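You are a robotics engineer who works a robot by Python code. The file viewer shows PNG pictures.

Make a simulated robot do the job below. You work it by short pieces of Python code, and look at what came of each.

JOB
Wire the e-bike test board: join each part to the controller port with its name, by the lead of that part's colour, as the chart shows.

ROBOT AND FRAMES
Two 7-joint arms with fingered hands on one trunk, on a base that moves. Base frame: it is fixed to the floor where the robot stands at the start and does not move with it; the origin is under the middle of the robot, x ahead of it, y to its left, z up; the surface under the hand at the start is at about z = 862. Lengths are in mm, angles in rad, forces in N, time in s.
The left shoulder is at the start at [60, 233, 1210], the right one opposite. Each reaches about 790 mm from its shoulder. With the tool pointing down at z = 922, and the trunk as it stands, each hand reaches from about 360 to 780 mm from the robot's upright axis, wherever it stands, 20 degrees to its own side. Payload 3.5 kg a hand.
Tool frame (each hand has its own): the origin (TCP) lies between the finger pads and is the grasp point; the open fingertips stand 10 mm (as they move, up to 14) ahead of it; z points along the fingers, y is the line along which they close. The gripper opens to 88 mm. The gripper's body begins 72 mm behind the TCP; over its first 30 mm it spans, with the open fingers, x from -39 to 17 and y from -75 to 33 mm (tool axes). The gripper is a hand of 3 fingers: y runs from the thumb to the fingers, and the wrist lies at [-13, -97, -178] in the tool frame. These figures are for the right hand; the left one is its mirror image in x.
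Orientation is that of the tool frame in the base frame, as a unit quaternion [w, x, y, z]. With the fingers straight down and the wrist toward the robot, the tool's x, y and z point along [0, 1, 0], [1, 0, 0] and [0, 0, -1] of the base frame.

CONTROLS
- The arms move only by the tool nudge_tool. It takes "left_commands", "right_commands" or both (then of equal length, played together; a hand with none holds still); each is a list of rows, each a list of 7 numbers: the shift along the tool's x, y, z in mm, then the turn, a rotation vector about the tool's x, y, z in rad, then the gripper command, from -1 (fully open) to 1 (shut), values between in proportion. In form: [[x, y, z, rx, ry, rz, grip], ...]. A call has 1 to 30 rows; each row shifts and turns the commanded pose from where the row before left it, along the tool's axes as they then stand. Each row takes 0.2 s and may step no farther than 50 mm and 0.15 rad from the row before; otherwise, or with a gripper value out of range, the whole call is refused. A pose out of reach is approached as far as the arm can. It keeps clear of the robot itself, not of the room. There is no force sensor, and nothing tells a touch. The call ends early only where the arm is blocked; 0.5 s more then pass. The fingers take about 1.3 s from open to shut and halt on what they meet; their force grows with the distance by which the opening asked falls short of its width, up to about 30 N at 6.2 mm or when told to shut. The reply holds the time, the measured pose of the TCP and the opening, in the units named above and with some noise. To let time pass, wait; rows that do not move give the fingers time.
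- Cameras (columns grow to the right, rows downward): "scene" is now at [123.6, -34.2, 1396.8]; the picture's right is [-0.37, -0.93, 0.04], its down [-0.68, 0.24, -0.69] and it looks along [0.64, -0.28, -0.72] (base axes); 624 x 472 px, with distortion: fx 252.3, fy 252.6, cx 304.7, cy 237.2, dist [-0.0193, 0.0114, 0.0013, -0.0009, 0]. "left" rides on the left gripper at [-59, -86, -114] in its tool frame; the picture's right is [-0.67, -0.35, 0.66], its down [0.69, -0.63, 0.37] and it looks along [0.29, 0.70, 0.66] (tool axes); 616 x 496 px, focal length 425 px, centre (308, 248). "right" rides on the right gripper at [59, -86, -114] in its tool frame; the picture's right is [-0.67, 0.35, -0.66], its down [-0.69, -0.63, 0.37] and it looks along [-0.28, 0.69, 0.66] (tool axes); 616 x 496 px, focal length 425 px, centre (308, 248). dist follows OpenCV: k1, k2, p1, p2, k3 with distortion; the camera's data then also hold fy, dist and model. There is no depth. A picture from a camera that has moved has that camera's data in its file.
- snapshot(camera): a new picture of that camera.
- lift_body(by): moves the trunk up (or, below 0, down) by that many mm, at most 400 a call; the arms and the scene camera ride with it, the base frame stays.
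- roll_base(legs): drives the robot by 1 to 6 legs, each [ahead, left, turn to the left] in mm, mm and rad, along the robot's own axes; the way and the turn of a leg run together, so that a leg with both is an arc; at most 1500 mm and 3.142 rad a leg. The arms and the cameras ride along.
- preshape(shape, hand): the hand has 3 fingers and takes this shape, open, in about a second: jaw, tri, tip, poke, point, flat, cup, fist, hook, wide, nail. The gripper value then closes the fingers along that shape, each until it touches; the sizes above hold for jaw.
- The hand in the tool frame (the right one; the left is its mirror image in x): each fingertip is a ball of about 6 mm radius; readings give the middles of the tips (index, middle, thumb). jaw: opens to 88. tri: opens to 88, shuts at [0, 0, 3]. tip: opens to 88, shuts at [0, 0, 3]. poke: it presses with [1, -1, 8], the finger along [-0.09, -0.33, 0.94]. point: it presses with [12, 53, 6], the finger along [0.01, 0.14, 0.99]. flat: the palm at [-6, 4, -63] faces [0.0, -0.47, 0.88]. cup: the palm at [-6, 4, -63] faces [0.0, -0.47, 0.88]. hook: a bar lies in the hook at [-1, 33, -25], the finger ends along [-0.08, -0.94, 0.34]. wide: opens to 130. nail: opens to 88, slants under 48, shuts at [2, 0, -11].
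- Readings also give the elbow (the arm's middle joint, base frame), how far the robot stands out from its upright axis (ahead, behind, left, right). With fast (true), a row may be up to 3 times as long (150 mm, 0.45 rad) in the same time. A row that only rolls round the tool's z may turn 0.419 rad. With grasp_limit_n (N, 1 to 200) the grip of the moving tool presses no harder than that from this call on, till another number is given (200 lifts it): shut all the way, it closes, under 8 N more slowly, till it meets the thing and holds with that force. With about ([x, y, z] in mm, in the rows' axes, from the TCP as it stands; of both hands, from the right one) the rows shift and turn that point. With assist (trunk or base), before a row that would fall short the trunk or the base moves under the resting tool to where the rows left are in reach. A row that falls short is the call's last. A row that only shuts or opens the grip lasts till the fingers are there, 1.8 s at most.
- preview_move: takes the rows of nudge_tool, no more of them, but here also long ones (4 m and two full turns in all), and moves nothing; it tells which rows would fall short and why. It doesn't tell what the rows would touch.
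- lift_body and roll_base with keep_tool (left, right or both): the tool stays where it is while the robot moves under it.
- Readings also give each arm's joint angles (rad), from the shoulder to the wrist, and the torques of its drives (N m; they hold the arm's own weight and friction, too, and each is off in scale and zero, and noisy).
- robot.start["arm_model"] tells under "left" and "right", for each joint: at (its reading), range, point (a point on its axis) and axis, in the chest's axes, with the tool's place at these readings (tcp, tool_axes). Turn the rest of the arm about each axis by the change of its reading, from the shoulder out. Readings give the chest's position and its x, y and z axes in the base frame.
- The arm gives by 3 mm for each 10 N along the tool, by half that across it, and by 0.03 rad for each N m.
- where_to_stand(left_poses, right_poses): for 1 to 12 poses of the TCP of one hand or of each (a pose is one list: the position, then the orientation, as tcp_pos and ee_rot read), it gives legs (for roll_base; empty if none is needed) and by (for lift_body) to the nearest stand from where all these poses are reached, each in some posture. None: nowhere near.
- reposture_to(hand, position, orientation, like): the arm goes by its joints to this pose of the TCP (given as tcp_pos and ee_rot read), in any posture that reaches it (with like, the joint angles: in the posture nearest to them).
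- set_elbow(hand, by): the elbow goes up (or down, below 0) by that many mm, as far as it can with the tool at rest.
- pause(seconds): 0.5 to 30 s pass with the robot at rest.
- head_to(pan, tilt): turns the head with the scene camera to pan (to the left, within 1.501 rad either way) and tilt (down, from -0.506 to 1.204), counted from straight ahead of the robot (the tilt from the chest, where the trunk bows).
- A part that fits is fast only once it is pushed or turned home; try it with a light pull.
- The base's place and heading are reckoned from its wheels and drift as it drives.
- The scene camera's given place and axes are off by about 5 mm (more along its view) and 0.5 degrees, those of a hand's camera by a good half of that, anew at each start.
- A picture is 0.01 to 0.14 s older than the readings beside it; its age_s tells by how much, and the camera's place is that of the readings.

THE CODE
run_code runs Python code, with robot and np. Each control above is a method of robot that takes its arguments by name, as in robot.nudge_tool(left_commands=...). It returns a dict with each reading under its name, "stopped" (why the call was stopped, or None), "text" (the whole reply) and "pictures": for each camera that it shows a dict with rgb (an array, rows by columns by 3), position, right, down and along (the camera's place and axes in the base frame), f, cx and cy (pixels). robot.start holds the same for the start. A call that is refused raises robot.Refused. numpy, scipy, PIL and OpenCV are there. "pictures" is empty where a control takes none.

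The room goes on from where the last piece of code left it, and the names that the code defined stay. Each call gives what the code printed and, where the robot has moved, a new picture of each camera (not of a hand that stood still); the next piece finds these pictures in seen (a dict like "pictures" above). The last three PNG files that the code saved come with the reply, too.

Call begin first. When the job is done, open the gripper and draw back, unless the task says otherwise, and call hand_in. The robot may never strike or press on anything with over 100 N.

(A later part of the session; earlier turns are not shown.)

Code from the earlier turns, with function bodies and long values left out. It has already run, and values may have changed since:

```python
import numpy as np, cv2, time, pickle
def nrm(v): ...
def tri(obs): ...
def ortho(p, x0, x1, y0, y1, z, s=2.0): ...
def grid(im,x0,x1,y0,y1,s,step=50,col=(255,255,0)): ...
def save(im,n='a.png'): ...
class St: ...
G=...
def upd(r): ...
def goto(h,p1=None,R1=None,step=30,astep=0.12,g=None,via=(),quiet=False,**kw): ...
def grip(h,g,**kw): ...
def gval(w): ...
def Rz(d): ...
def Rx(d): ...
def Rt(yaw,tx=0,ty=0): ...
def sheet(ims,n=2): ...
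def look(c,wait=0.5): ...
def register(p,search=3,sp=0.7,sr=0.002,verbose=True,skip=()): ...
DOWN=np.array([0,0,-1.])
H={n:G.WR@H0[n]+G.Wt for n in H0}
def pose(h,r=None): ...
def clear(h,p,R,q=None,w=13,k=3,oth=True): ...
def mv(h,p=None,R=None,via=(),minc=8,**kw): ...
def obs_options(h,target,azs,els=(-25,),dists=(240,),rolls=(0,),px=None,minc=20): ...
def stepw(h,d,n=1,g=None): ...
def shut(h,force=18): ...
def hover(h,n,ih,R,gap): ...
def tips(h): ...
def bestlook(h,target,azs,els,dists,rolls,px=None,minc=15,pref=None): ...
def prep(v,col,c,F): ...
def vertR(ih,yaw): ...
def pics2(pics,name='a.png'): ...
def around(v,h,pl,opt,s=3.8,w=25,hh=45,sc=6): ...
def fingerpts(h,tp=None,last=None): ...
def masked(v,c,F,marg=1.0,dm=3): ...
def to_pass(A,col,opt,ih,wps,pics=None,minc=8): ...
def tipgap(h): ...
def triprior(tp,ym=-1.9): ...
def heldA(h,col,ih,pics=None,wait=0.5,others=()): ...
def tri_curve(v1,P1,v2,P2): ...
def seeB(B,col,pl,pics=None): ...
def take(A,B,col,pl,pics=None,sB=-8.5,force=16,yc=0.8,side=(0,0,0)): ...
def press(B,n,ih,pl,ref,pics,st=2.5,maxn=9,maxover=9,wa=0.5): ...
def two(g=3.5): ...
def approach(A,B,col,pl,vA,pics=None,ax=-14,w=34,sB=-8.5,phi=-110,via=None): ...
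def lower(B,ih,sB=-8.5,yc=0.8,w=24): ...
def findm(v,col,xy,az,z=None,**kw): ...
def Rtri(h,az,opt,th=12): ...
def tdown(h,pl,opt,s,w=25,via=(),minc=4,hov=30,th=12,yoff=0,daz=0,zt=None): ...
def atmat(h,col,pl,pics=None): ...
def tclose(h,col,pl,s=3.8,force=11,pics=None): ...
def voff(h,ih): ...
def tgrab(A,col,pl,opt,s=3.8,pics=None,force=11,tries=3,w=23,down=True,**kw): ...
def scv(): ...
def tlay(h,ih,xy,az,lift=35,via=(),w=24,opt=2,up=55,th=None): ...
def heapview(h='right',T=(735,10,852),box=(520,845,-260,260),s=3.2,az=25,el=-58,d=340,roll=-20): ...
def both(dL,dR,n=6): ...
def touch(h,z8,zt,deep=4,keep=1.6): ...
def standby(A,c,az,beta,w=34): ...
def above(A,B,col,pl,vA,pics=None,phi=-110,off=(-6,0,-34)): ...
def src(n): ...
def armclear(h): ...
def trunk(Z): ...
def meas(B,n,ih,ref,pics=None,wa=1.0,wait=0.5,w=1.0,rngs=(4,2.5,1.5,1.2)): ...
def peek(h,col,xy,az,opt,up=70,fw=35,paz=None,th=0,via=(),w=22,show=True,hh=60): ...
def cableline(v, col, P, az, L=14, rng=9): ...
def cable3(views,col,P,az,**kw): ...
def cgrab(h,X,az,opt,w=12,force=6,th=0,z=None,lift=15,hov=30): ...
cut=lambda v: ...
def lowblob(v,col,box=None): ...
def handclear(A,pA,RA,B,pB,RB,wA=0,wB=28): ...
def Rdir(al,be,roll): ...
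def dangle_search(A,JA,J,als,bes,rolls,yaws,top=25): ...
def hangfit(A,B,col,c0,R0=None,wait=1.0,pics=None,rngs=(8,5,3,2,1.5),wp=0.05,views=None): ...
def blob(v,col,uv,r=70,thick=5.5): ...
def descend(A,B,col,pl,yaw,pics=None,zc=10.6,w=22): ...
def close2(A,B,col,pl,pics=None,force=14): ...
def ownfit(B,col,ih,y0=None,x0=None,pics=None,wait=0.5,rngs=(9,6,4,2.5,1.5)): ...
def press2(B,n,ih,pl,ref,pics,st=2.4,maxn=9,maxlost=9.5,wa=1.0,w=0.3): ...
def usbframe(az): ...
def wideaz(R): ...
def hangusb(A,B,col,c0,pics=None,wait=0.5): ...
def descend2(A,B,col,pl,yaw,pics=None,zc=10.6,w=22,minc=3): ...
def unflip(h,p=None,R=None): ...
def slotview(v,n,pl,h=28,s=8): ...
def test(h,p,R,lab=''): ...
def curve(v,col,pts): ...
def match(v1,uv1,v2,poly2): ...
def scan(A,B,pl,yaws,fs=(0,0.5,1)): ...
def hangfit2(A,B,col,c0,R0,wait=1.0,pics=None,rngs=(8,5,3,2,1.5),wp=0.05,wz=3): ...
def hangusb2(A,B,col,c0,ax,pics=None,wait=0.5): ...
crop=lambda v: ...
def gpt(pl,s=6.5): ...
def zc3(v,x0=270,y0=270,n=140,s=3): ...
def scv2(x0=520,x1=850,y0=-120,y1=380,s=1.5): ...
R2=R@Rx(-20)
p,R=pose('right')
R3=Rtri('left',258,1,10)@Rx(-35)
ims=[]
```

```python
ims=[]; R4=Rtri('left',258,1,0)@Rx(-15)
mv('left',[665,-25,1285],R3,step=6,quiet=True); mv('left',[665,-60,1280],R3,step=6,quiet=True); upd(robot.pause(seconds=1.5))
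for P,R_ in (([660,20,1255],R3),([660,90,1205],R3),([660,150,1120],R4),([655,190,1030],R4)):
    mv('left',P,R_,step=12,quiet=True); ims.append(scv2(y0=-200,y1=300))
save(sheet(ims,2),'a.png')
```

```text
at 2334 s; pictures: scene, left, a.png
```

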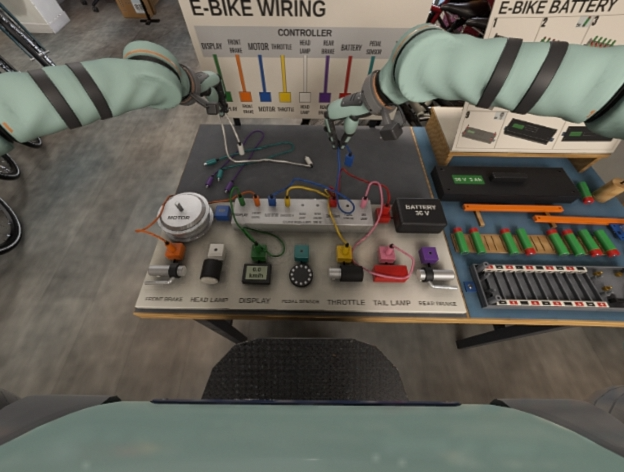

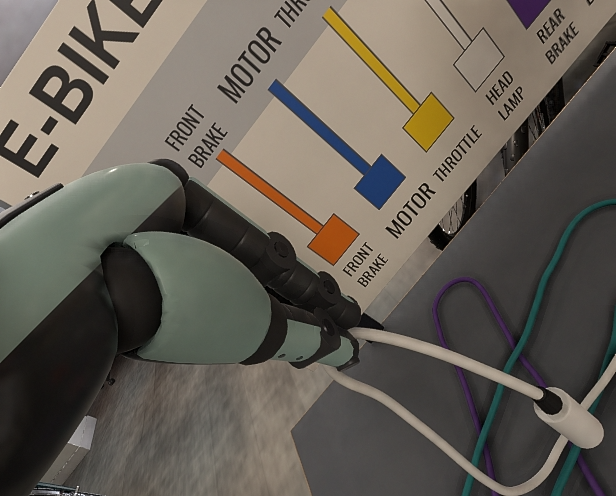

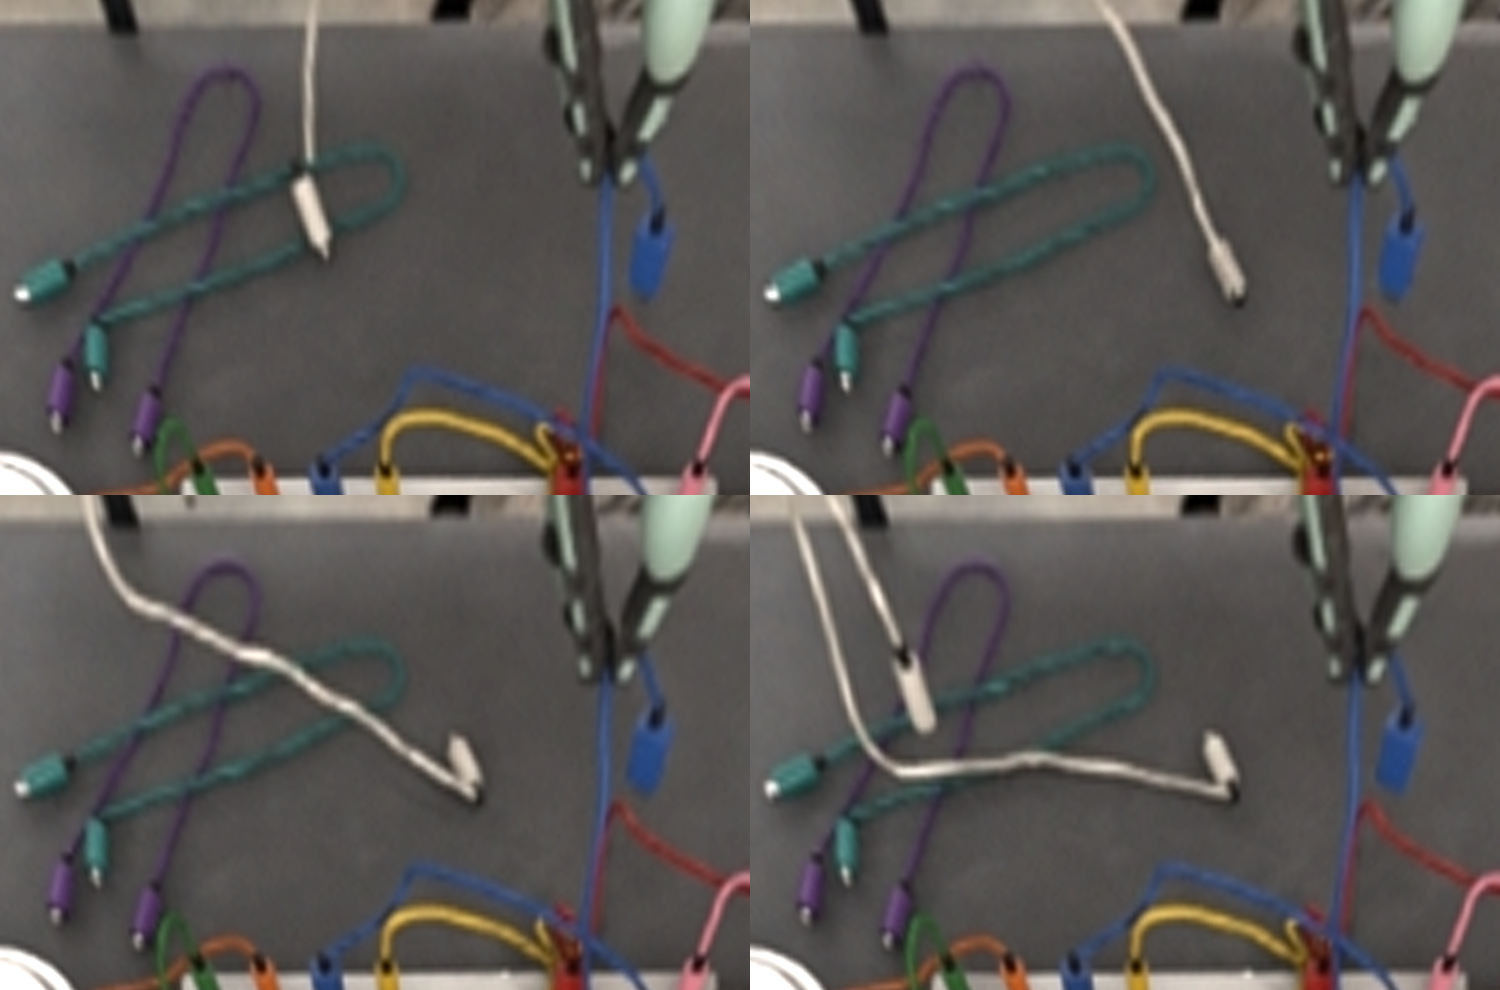

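```python
ims=[]; R5=Rtri('left',235,1,0)
for P,R_ in (([690,150,1000],Rtri('left',235,1,0)@Rx(-20)),([660,90,965],R5@Rx(-10)),([625,35,950],R5),([635,48,905],R5),([645,62,880],R5)):
    mv('left',P,R_,step=10,quiet=True,minc=5); ims.append(scv2(y0=-200,y1=300,s=1.2))
save(sheet(ims,3),'a.png')
```

```text
at 2345 s; pictures: scene, left, a.png
```

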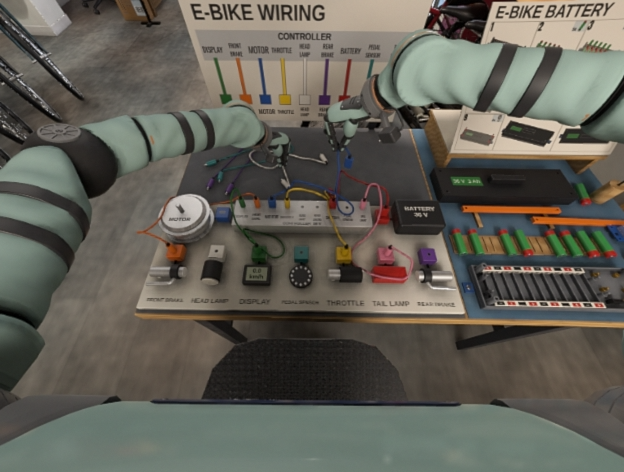

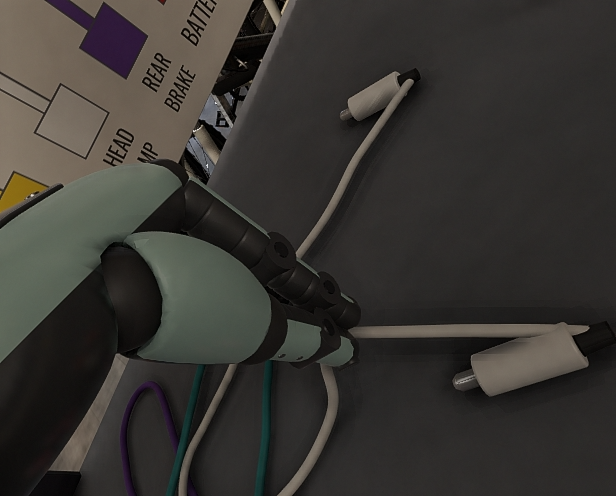

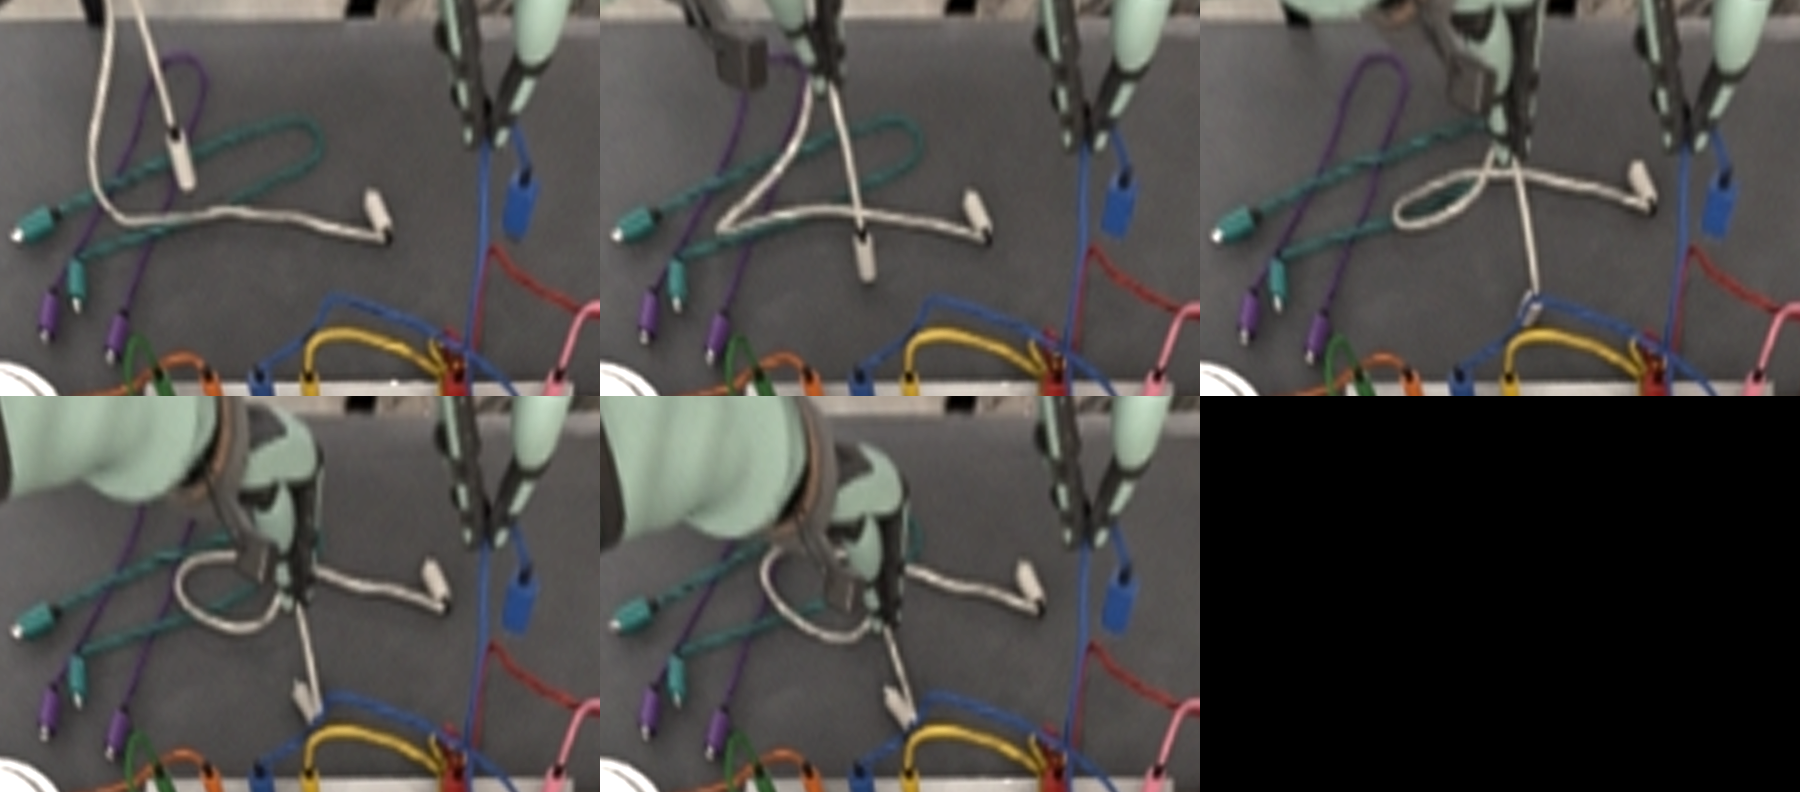

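```python
R6=Rtri('left',225,1,-10)@Rx(-15); print(R6[:,2]); 
mv('left',[684,82,880],R6,step=6,quiet=True,minc=5); goto('left',[684,82,869],R6,step=4,quiet=True); grip('left',gval(22))
p,R=pose('left'); goto('left',p+[-8,8,60],R,step=8,quiet=True); mv('left',[600,190,1040],Rt(-50),quiet=True)
vl=register(look('left'),verbose=False); save(np.clip(grid(ortho(vl,540,780,-80,250,855,3),540,780,-80,250,3)*1.4,0,255).astype(np.uint8),'b.png'); save(scv2(y0=-200,y1=300,s=2),'a.png')
```

```text
[ 0.34 -0.11 -0.93]
at 2355 s; pictures: scene, left, b.png, a.png
```

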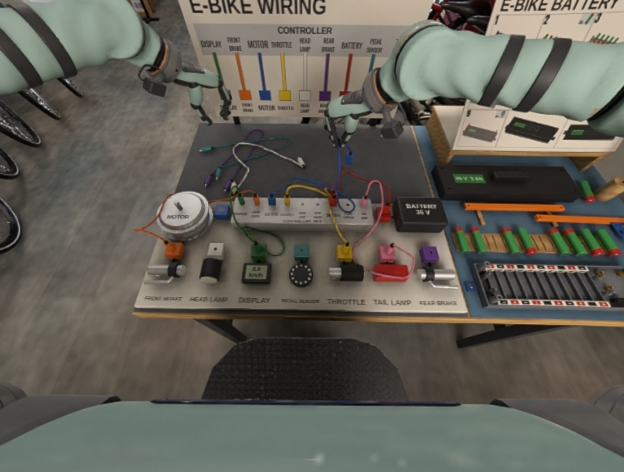

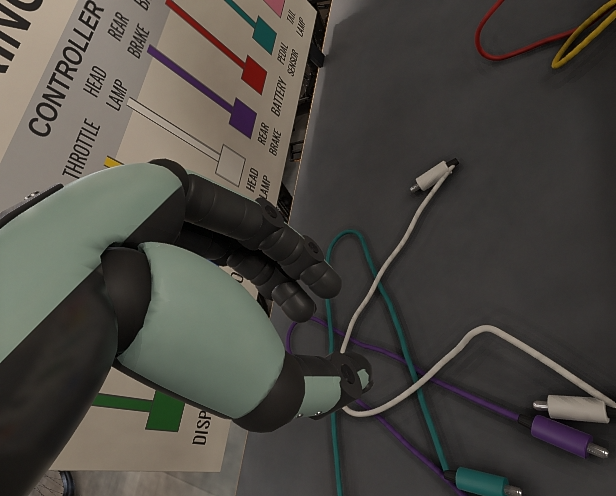

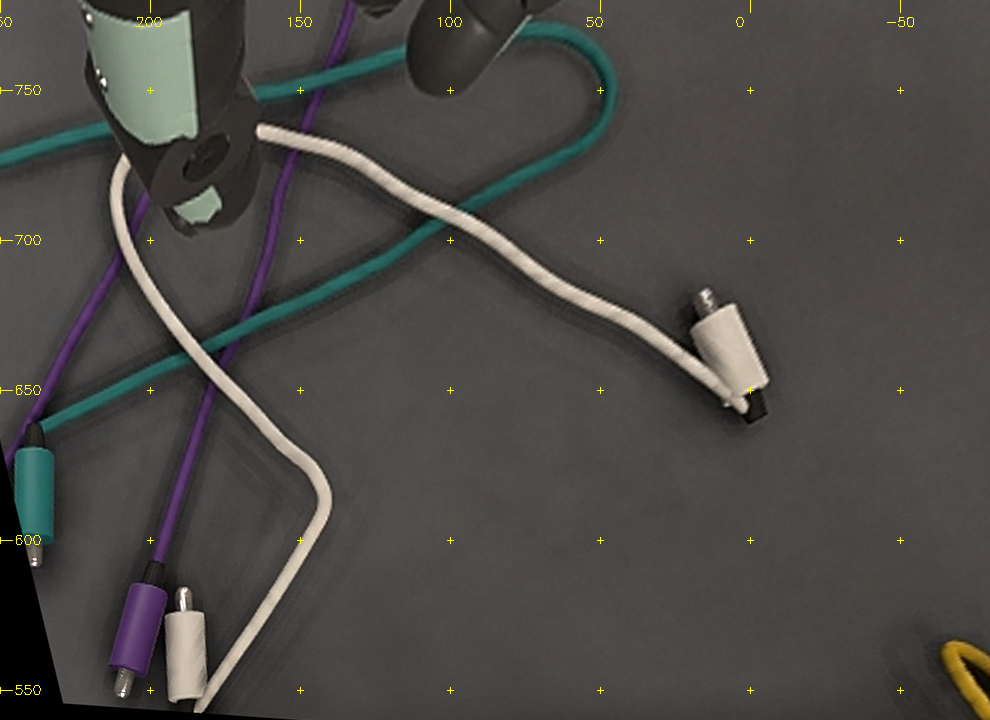

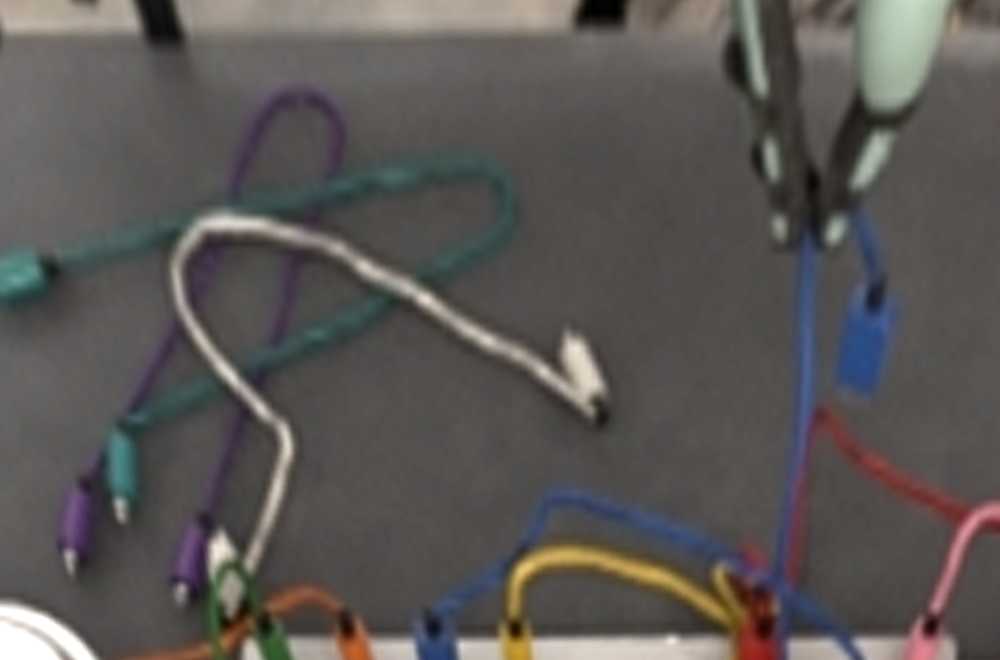

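```python
A,B,col='right','left','blue'
grip(B,gval(32)); mv(B,[590,150,1035],Rt(-70),quiet=True)
mv(A,[525,45,1040],Rdir(50,64,-52),via=[([560,-30,1060],None)],step=10,astep=0.05)
vB=register(look(B,1.5),verbose=False); vA=register(look(A,0),verbose=False); save(vB['rgb'],'b.png')
```

```text
right at [ 525.91   45.74 1040.1 ] err [0.91 0.74 0.1 ] ang 0.009 w 0.2
   q [ 1.38  0.67 -1.03  1.5   2.13 -0.96 -0.74] clr (78.7, 'mdip', 'left_ipip')
at 2364 s; pictures: scene, right, left, b.png
```

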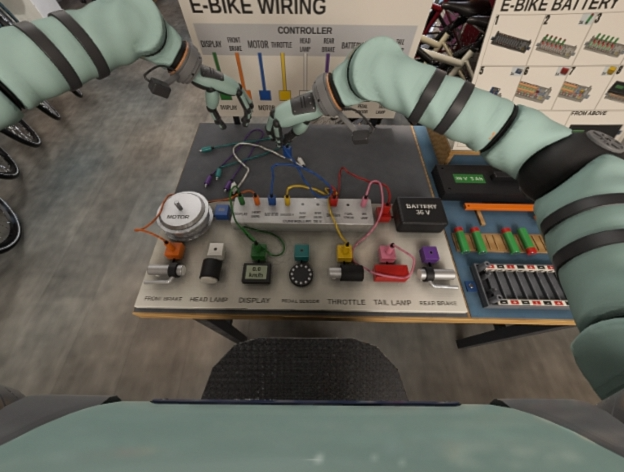

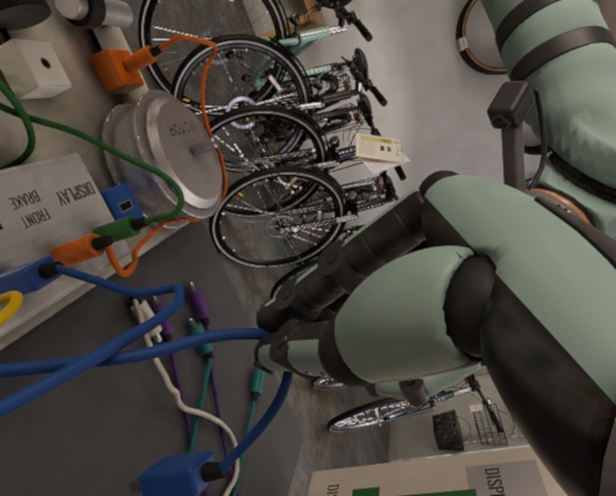

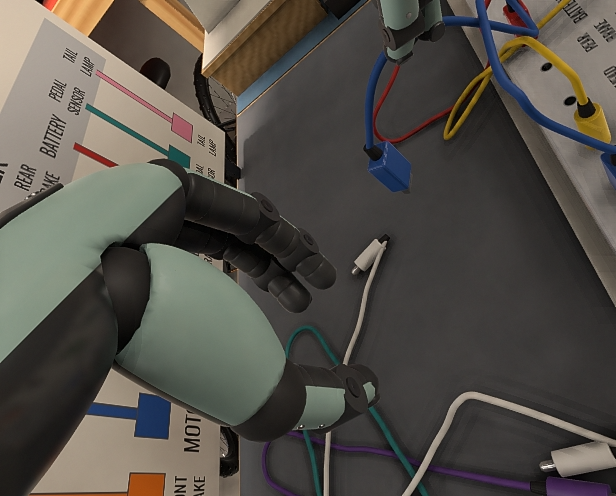

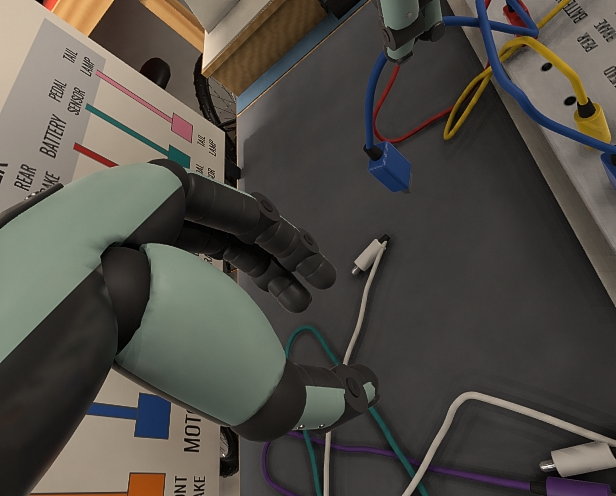

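```python
J,e=tri([(vB,np.array([368,148.])),(vA,np.array([224,469.]))]); C,e2=tri([(vB,np.array([391,167.])),(vA,np.array([177,478.]))]); ax=nrm(C-J); print(J,e,C,e2,ax,pose(A)[0])
pics=[]; ih,pl=hangusb2(A,B,col,C,DOWN,pics); save(sheet(pics),'a.png'); scan(A,B,pl,(-110,-100,-85,-70,-55,-40),fs=(0,))
```

```text
[576.81  37.96 991.41] [array([-0.3, -0. ]), array([-0.3, -0.2])] [576.65  36.51 968.12] [array([-0.9,  0. ]), array([-0.9, -0.9])] [-0.01 -0.06 -1.  ] [ 525.94   45.54 1040.2 ]
[(130, 71), (130, 71), (84, 154), (71, 158), (62, 43), (59, 135)]
   at [576.1  36.8 968.7] [0.0, -0.0, -1.0] wide az 71 sc [71, 59]
-110 [(16, 'tdip', 'imcp')]
-100 [(21, 'mtip', 'thenar')]
-85 [(14, 'mtip', 'thenar')]
-70 [(7, 'mtip', 'thenar')]
-55 [(2, 'mtip', 'thenar')]
-40 [(-4, 'mmcp', 'flange')]
at 2365 s; pictures: scene, a.png
```

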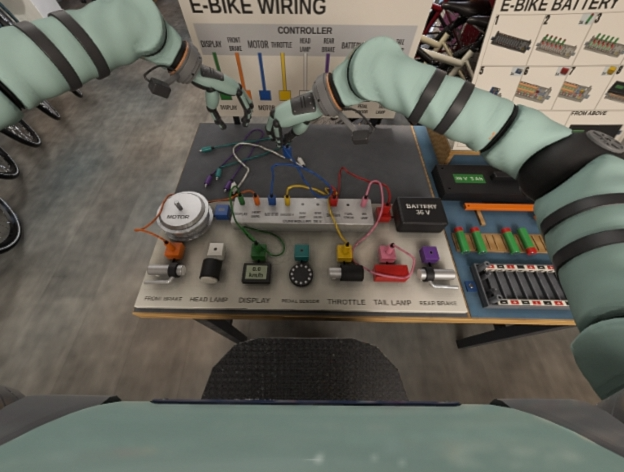

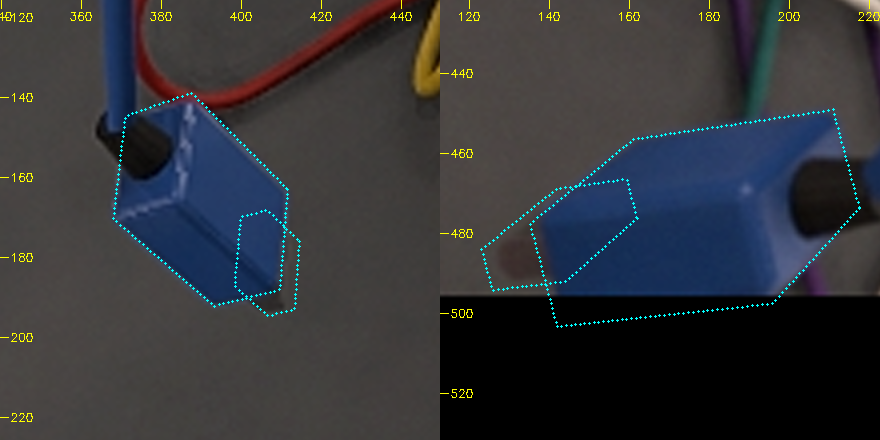

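```python
for al in (65,72,80): test(A,[520,25,1040],Rdir(al,64,-52),al)
mv(A,[520,25,1040],Rdir(70,64,-52),step=6,astep=0.04); pA=pose(A)[0]
C=pA+Rz(20)@np.array([50.2,-8.7,-71.5]); upd(robot.pause(seconds=1.0))
pics=[]; ih,pl=hangusb2(A,B,col,C,DOWN,pics); save(sheet(pics),'a.png'); scan(A,B,pl,(-85,-70,-60,-50,-40,-30),fs=(0,))
```

```text
65 right [ 520.   25. 1040.] (np.float64(0.27), array([ 1.28,  0.57, -0.82,  1.33,  2.35, -1.39, -0.96]), [(101.0, 'itip', 'rel_c_yellow')])
72 right [ 520.   25. 1040.] (np.float64(0.5), array([ 1.29,  0.5 , -0.74,  1.21,  2.43, -1.59, -1.01]), [(100.8, 'itip', 'rel_c_yellow')])
80 right [ 520.   25. 1040.] (np.float64(0.69), array([ 1.3 ,  0.39, -0.63,  1.06,  2.49, -1.85, -1.02]), [(100.6, 'itip', 'rel_c_yellow')])
right at [ 519.14   25.79 1041.7 ] err [-0.86  0.79  1.7 ] ang 0.013 w 0.2
   q [ 1.37  0.61 -0.94  1.28  2.52 -1.38 -1.09] clr (89.3, 'mdip', 'left_ipip')
[(157, 71), (122, 61), (120, 61), (100, 154), (94, 158), (55, 114)]
   at [568.   34.4 969.1] [-0.0, 0.01, -1.0] wide az 71 sc [69, 88]
-85 [(18, 'tdip', 'imcp')]
-70 [(15, 'mtip', 'thenar')]
-60 [(11, 'mtip', 'thenar')]
-50 [(6, 'mtip', 'thenar')]
-40 [(2, 'mtip', 'thenar')]
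-30 [(0, 'mtip', 'thenar')]
at 2368 s; pictures: scene, right, a.png
```

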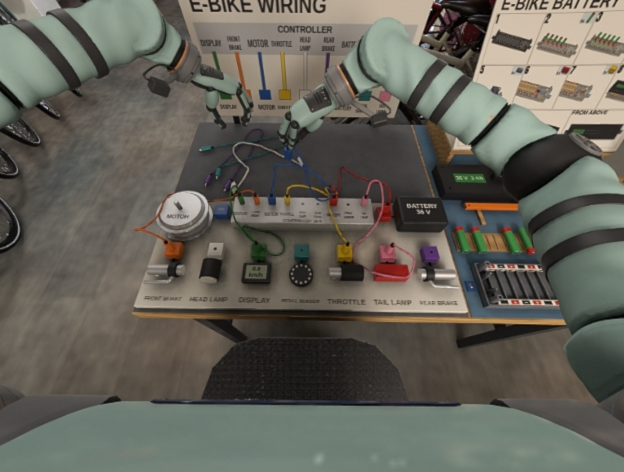

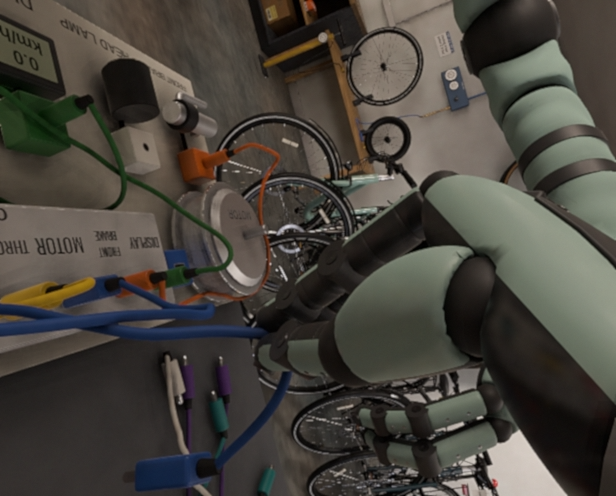

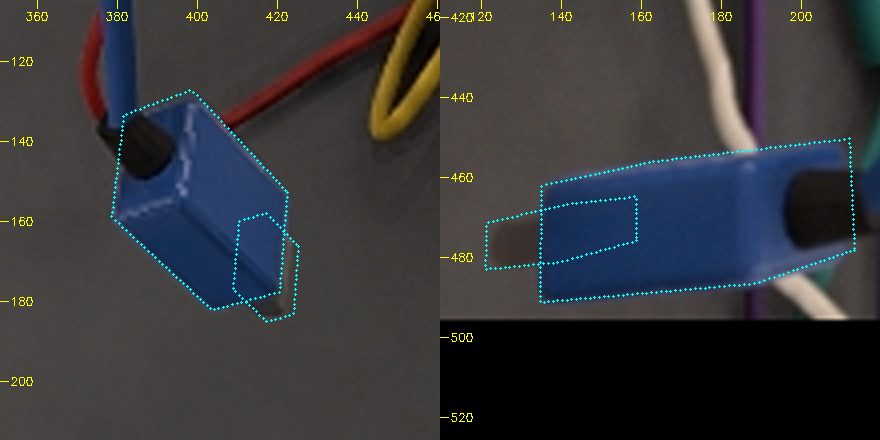

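```python
RB=Rt(-56); pB=pl[0]-RB@[0,0.3,9.5]; grip(B,gval(29))
mv(B,pB+[0,0,26],RB,via=[(pB+[35,25,35],RB)],step=8,minc=4); pics=[]
ih,pl=hangfit(A,B,col,*pl,pics=pics); print(wideaz(pl[1]))
d=ih[0]-[0,0.3,9.5]; stepw(B,pose(B)[1]@d,5)
ih,pl=hangfit(A,B,col,*pl,pics=pics,wp=0.2,rngs=(6,4,2.5,1.5)); print(wideaz(pl[1])); save(sheet(pics),'a.png')
d=ih[0]-[0,0.3,9.5]
if np.abs(d).max()<4:
    stepw(B,pose(B)[1]@d*0.8,1); ims=[]
    for w in (22,17,13.5,10.5):
        grip(B,gval(w),grasp_limit_n=4); vb=look(B,0.5); print(tips(B)); ims.append(zc3(vb))
    save(sheet(ims,4),'b.png')
```

```text
left at [ 568.84   33.71 1003.6 ] err [ 1.   -0.95 -1.04] ang 0.004 w 30.3
   q [ 1.71  0.83 -1.56  1.48  1.98 -0.83  0.2 ] clr (14.7, 'thenar', 'right_mdip')
   at [567.2  33.6 967.2] [-0.01, 0.02, -1.0] in B [-1.  -0.  36.7] [0.01, -0.02, 1.0] sc [64, 77]
70.71980952369525
   at [566.9  33.3 967.7] [-0.03, 0.02, -1.0] in B [-0.   2.   9.3] [-0.01, -0.03, 1.0] sc [58, 90]
69.5026557019293
w 22.6 i [-7.  17.6  2.5] m [ 6.9 17.3  2.8] t [  0.1 -16.8   2.5]
w 16.2 i [-7.5 13.6  2.8] m [ 7.5 15.   3. ] t [ -0.4 -15.4   2.6]
w 13.9 i [-6.8 12.6  3. ] m [ 7.1 13.5  2.7] t [ -0.3 -10.3   2. ]
w 12.6 i [-8.  13.4  2.4] m [ 7.1 13.5  2.7] t [ 0.4 -9.   2. ]
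at 2382 s; pictures: scene, left, a.png, b.png
```

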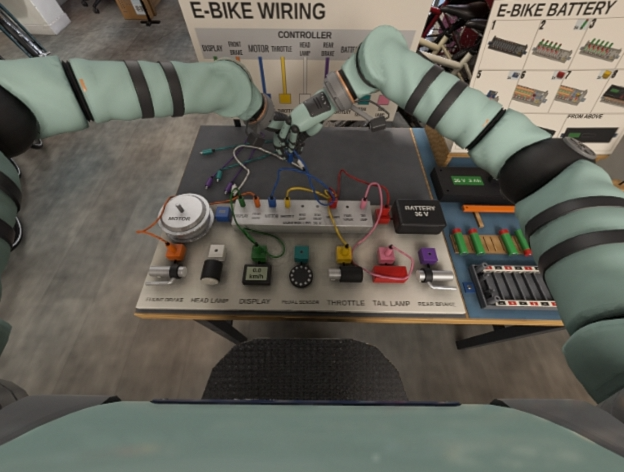

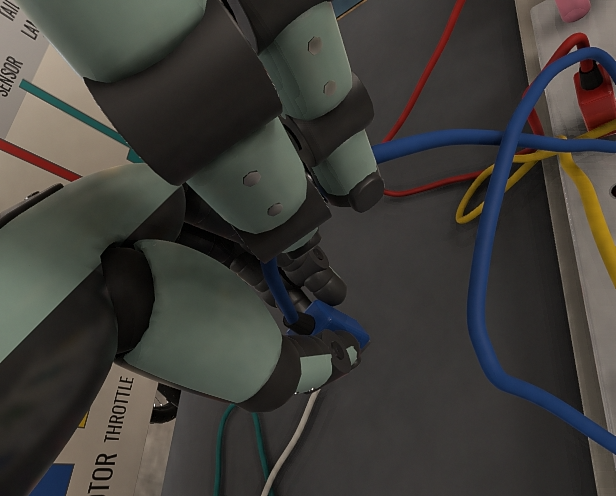

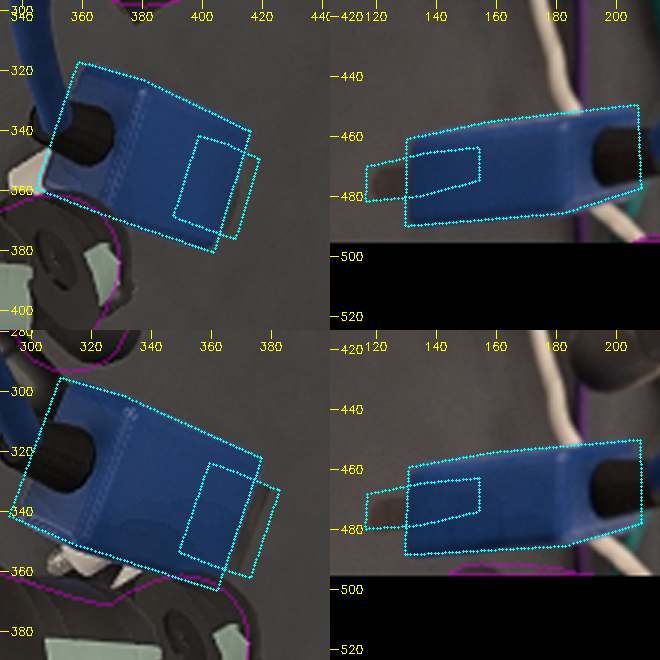

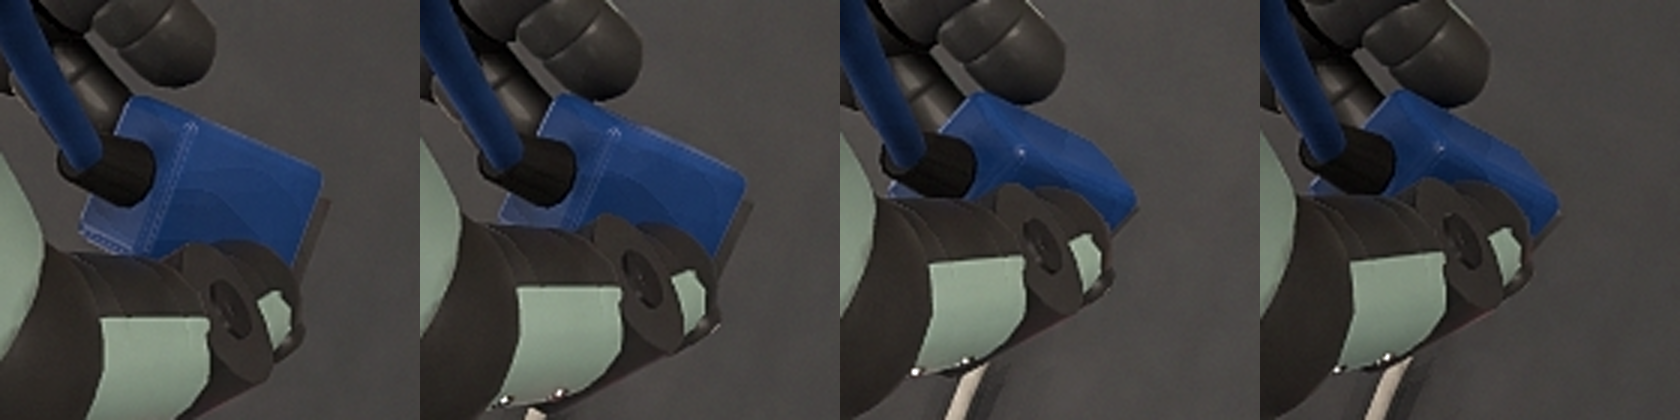

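```python
grip(B,gval(25)); pics=[]; t,R=pose(B)
ih,pl=hangfit(A,B,col,pl[0],usbframe(42),pics=pics,wp=0.2,rngs=(6,4,2.5,1.5)); print(wideaz(pl[1])); save(sheet(pics),'a.png')
d=ih[0]-[0,0.3,9.5]
if np.abs(d).max()<4:
    stepw(B,pose(B)[1]@d*0.8,1); ims=[]
    for w in (16,11.5):
        grip(B,gval(w),grasp_limit_n=4); vb=look(B,0.5); print(tips(B)); ims.append(zc3(vb))
    shut(B,6); ims.append(zc3(look(B,0))); save(sheet(ims,3),'b.png')
```

```text
at [566.8  33.1 966.6] [-0.01, -0.0, -1.0] in B [ 0.7  0.8 10.6] [-0.01, 0.0, 1.0] sc [76, 59]
47.95930433782741
w 15.3 i [-7.2 13.5  3. ] m [ 6.9 14.3  4. ] t [ -0.3 -15.1   2.9]
w 13.0 i [-6.7 12.1  3.5] m [ 6.6 11.3  2.7] t [ 0.2 -9.9  2.5]
width 11.7 [[-6.7, 12.1, 3.5], [8.2, 9.3, 3.2], [0.2, -9.9, 2.5]]
at 2390 s; pictures: scene, a.png, b.png
```

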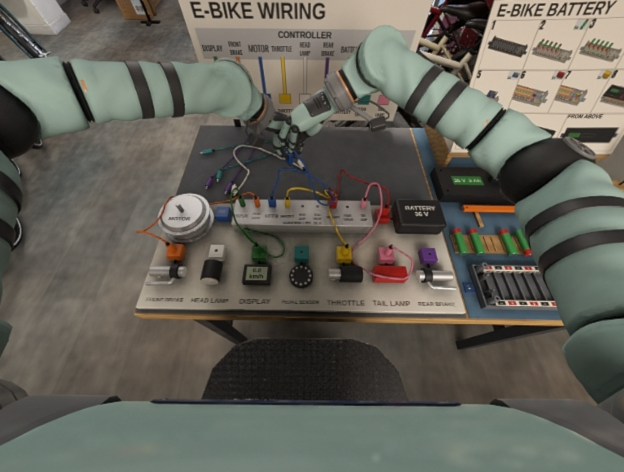

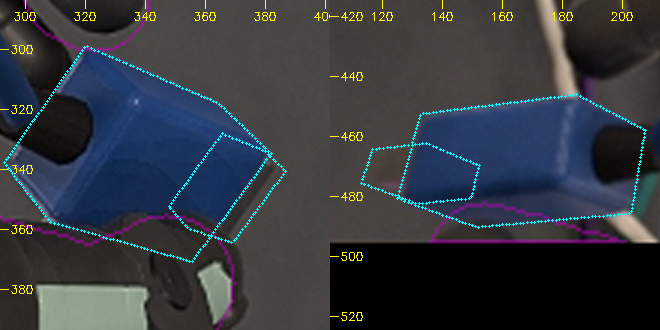

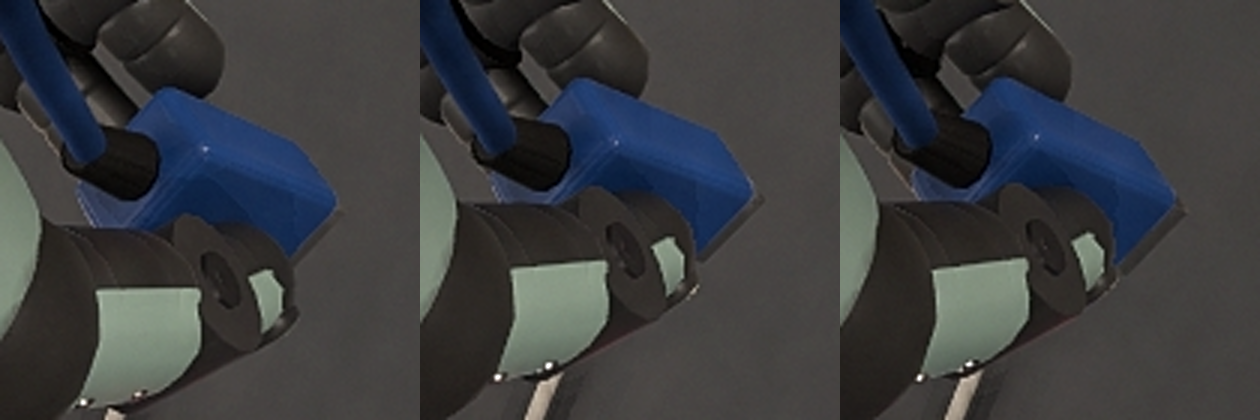

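```python
shut(B,17); t,R=pose(B); pics=[]
ih,q=hangfit2(A,B,col,t+R@[0,0.5,9.5],R,pics=pics,wp=0.2,rngs=(6,4,2.5,1.5),wz=2); print(ih[1].round(2),tips(B),tipgap(B)); save(sheet(pics+[cv2.resize(zc3(look(B,0)),(330,330))]),'a.png')
```

```text
width 9.3 [[-6.4, 10.5, 3.0], [7.3, 10.2, 3.0], [-0.1, -9.9, 1.8]]
   at [567.4  32.5 967.2] [-0.03, 0.05, -1.0] wide 39 in B [-0.1  1.8  9. ] [0.01, -0.05, 1.0] gpt [-0.1  2.1  2.5] sc [47, 36]
[[ 1.    0.08  0.01]
 [-0.08  1.   -0.05]
 [-0.01  0.05  1.  ]] w 9.3 i [-6.4 10.5  3. ] m [ 7.3 10.2  3. ] t [-0.1 -9.9  1.8] (np.float64(20.25), np.float64(0.22499999999999964))
at 2392 s; pictures: scene, a.png
```

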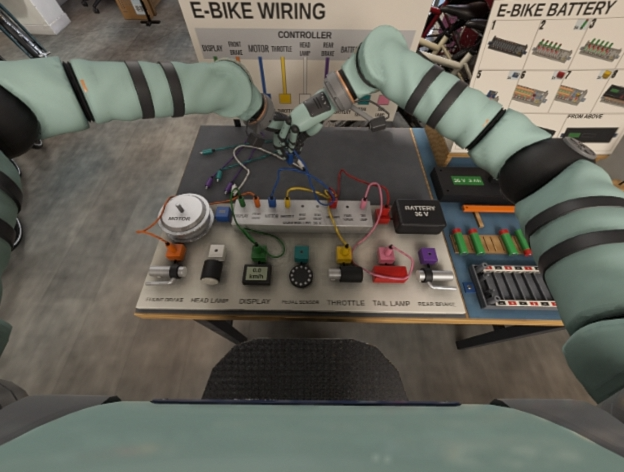

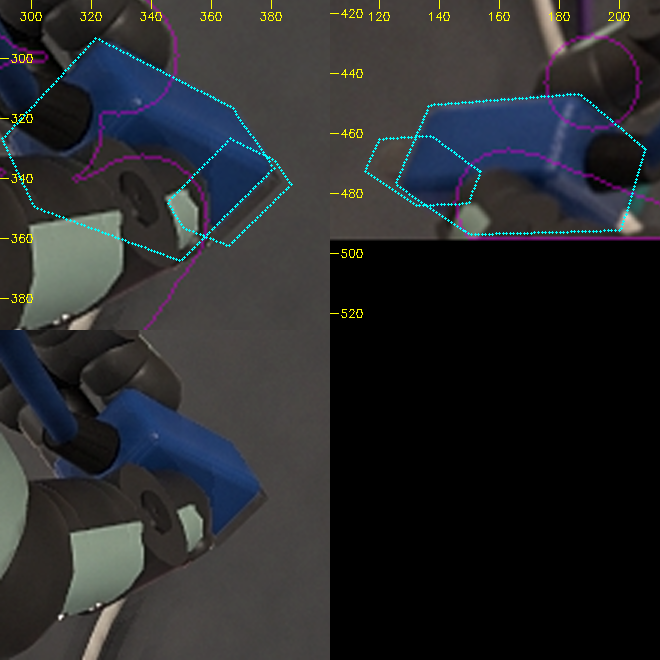

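```python
grip(A,gval(20)); p,R=pose(A); goto(A,p-R[:,2]*45+[-10,-10,0],R,step=8,quiet=True); mv(A,[500,-100,1110],Rt(55),quiet=True)
ihB=(np.array([0,1.0,9.2]),Rz(-4)@Rx(2)); n='s_blue'
R=vertR(ihB,0); test(B,hover(B,n,ihB,R,-9),R); print(clear(B,hover(B,n,ihB,R,-9),R,None,8,k=5,oth=False))
ph=hover(B,n,ihB,R,22)
mv(B,ph,R,via=[([600,110,990],Rt(-30)),([560,205,985],R),(ph+[5,8,35],R)],minc=2,step=12,astep=0.09); print(tips(B))
o=obs_options(A,H[n]+[0,0,8],[45,55,65,75,105,115],[-30,-40],[240,290],[-60,-40,-20],(146,200),15)
o.sort(key=lambda c:c[0])
for c in o[:40]: print(round(c[0],2),c[1:5],end='; ')
```

```text
left [469. 196. 907.] (np.float64(0.75), array([ 1.42,  1.2 , -1.67,  2.16,  0.94, -1.25,  1.99]), [(13.6, 'ttip', 's_blue')])
[(13.7, 'ttip', 's_blue'), (13.7, 'itip', 's_blue'), (13.7, 'mtip', 's_blue'), (23.8, 'mdip', 'motor'), (25.0, 'idip', 'ctrl')]
left at [468.05 195.69 937.8 ] err [-0.6  -0.61  0.22] ang 0.006 w 8.4
   q [ 1.69  1.22 -1.9   2.2   0.99 -1.15  2.05] clr (33.9, 'itip', 'plug_c_green')
w 8.4 i [-7.   9.6  2.7] m [ 7.3 10.2  3. ] t [-0.1 -9.9  1.8]
0.0 (45, -30, 240, -60); 0.0 (45, -40, 240, -60); 0.0 (55, -40, 240, -60); 0.0 (55, -40, 290, -60); 0.04 (55, -40, 290, -40); 0.04 (65, -30, 290, -60); 0.07 (65, -40, 290, -60); 0.13 (65, -30, 240, -60); 0.15 (65, -40, 290, -40); 0.15 (65, -30, 290, -40); 0.16 (55, -40, 290, -20); 0.17 (65, -40, 290, -20); 0.22 (75, -40, 290, -60); 0.22 (65, -40, 240, -60); 0.23 (45, -40, 290, -60); 0.3 (75, -40, 290, -40); 0.32 (55, -30, 290, -40); 0.33 (55, -30, 290, -60); 0.34 (55, -30, 290, -20); 0.36 (45, -40, 290, -40); 0.39 (75, -40, 240, -60); 0.41 (75, -40, 290, -20); 0.45 (75, -40, 240, -40); 0.5 (45, -40, 290, -20); 0.62 (45, -30, 290, -60); 0.65 (45, -30, 290, -40); 0.69 (45, -30, 290, -20); 0.94 (75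, -30, 290, -60); 0.95 (75, -30, 290, -40); 1.07 (75, -30, 240, -60); 1.39 (105, -40, 290, -60); 1.53 (105, -30, 290, -60); 2.8 (105, -40, 240, -60); 2.95 (105, -30, 240, -60); 3.37 (105, -40, 290, -40);
at 2404 s; pictures: scene, right, left
```

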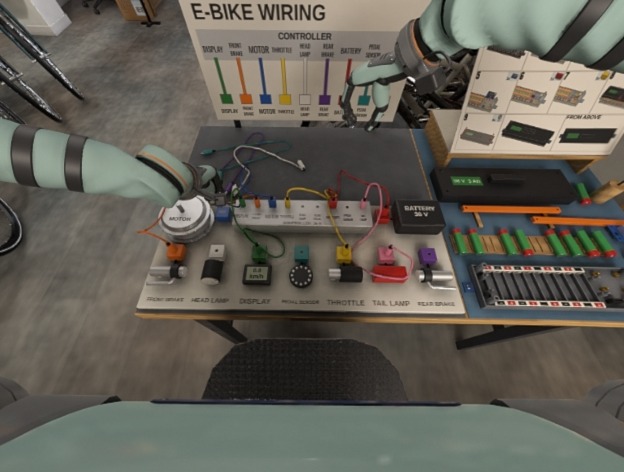

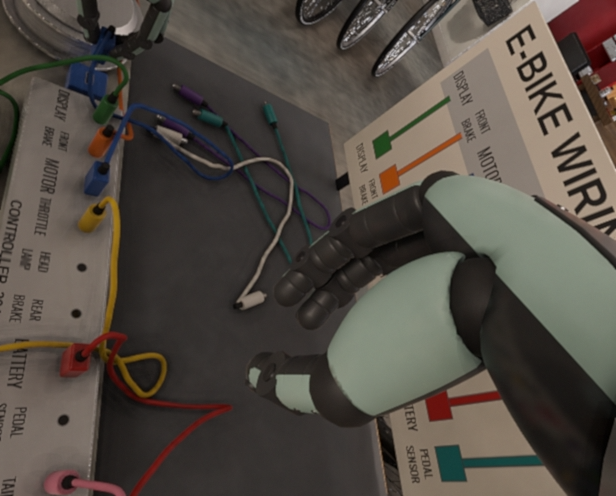

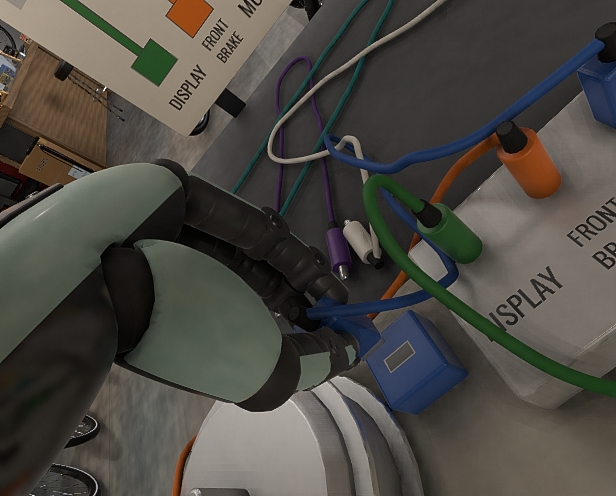

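```python
ref=bestlook(A,H[n]+[0,0,8],[62],[-31],[245],[-60]); pics=[]
ihB,pl,e=meas(B,n,ihB,ref,pics,wa=0.5,w=0.2,rngs=(6,4,2.5,1.5)); pics2(pics)
```

```text
view (62, -31, 245, -60) [ 1.34  0.59 -1.31  1.78  0.82 -0.68  0.68]
right reg 1 rms 0.02 d [-0.58 -0.3  -0.24] [ 0.6  -1.24  0.13]
tip-hole [ 2.1 -0.6 23.5] gap 31.7 lean [ 8.5 -3.2] turn 0.8 ih [-0.  -0.7  8.4] z 937.7 w 8.4
at 2408 s; pictures: scene, right, a.png
```

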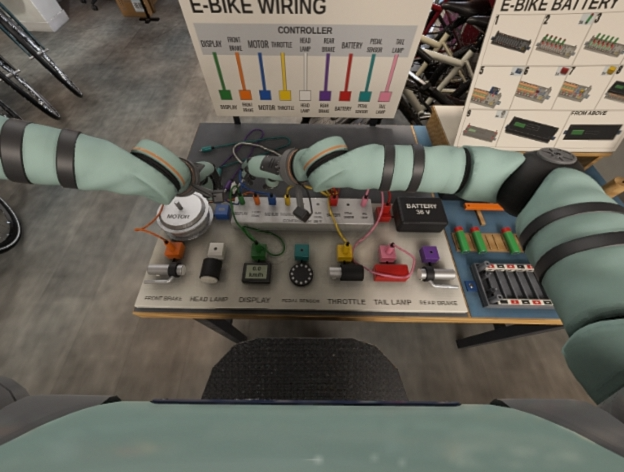

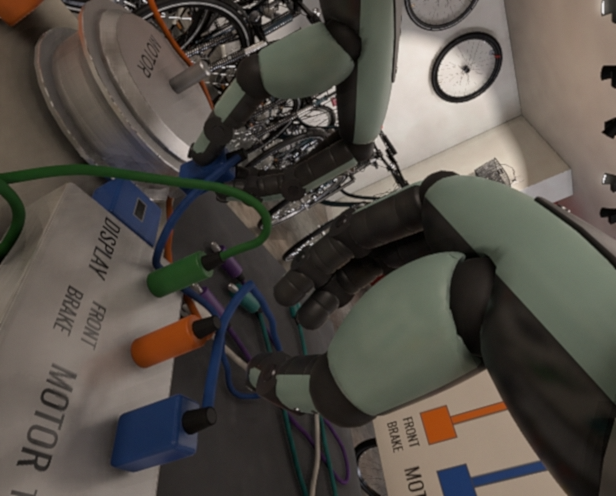

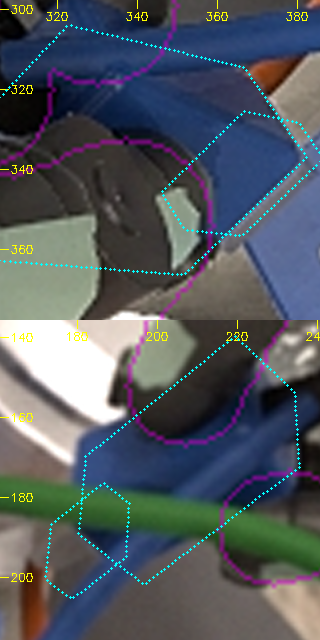

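```python
ihB=(np.array([0,0.6,9.2]),Rz(-4)@Rx(1)); stepw(B,[0.6,0.6,-15.5],4); pics=[]
ih_,pl,e=meas(B,n,ihB,ref,pics,wa=3,w=0.6,rngs=(3,2,1.5)); save(sheet([slotview(x,n,pl,h=42,s=7) for x in G.V]),'b.png')
```

```text
tip-hole [1.1 0.3 6.6] gap 15.1 lean [ 0.8 -0.2] turn 2.5 ih [-0.2  1.1  8.9] z 920.8 w 8.4
at 2411 s; pictures: scene, left, b.png
```

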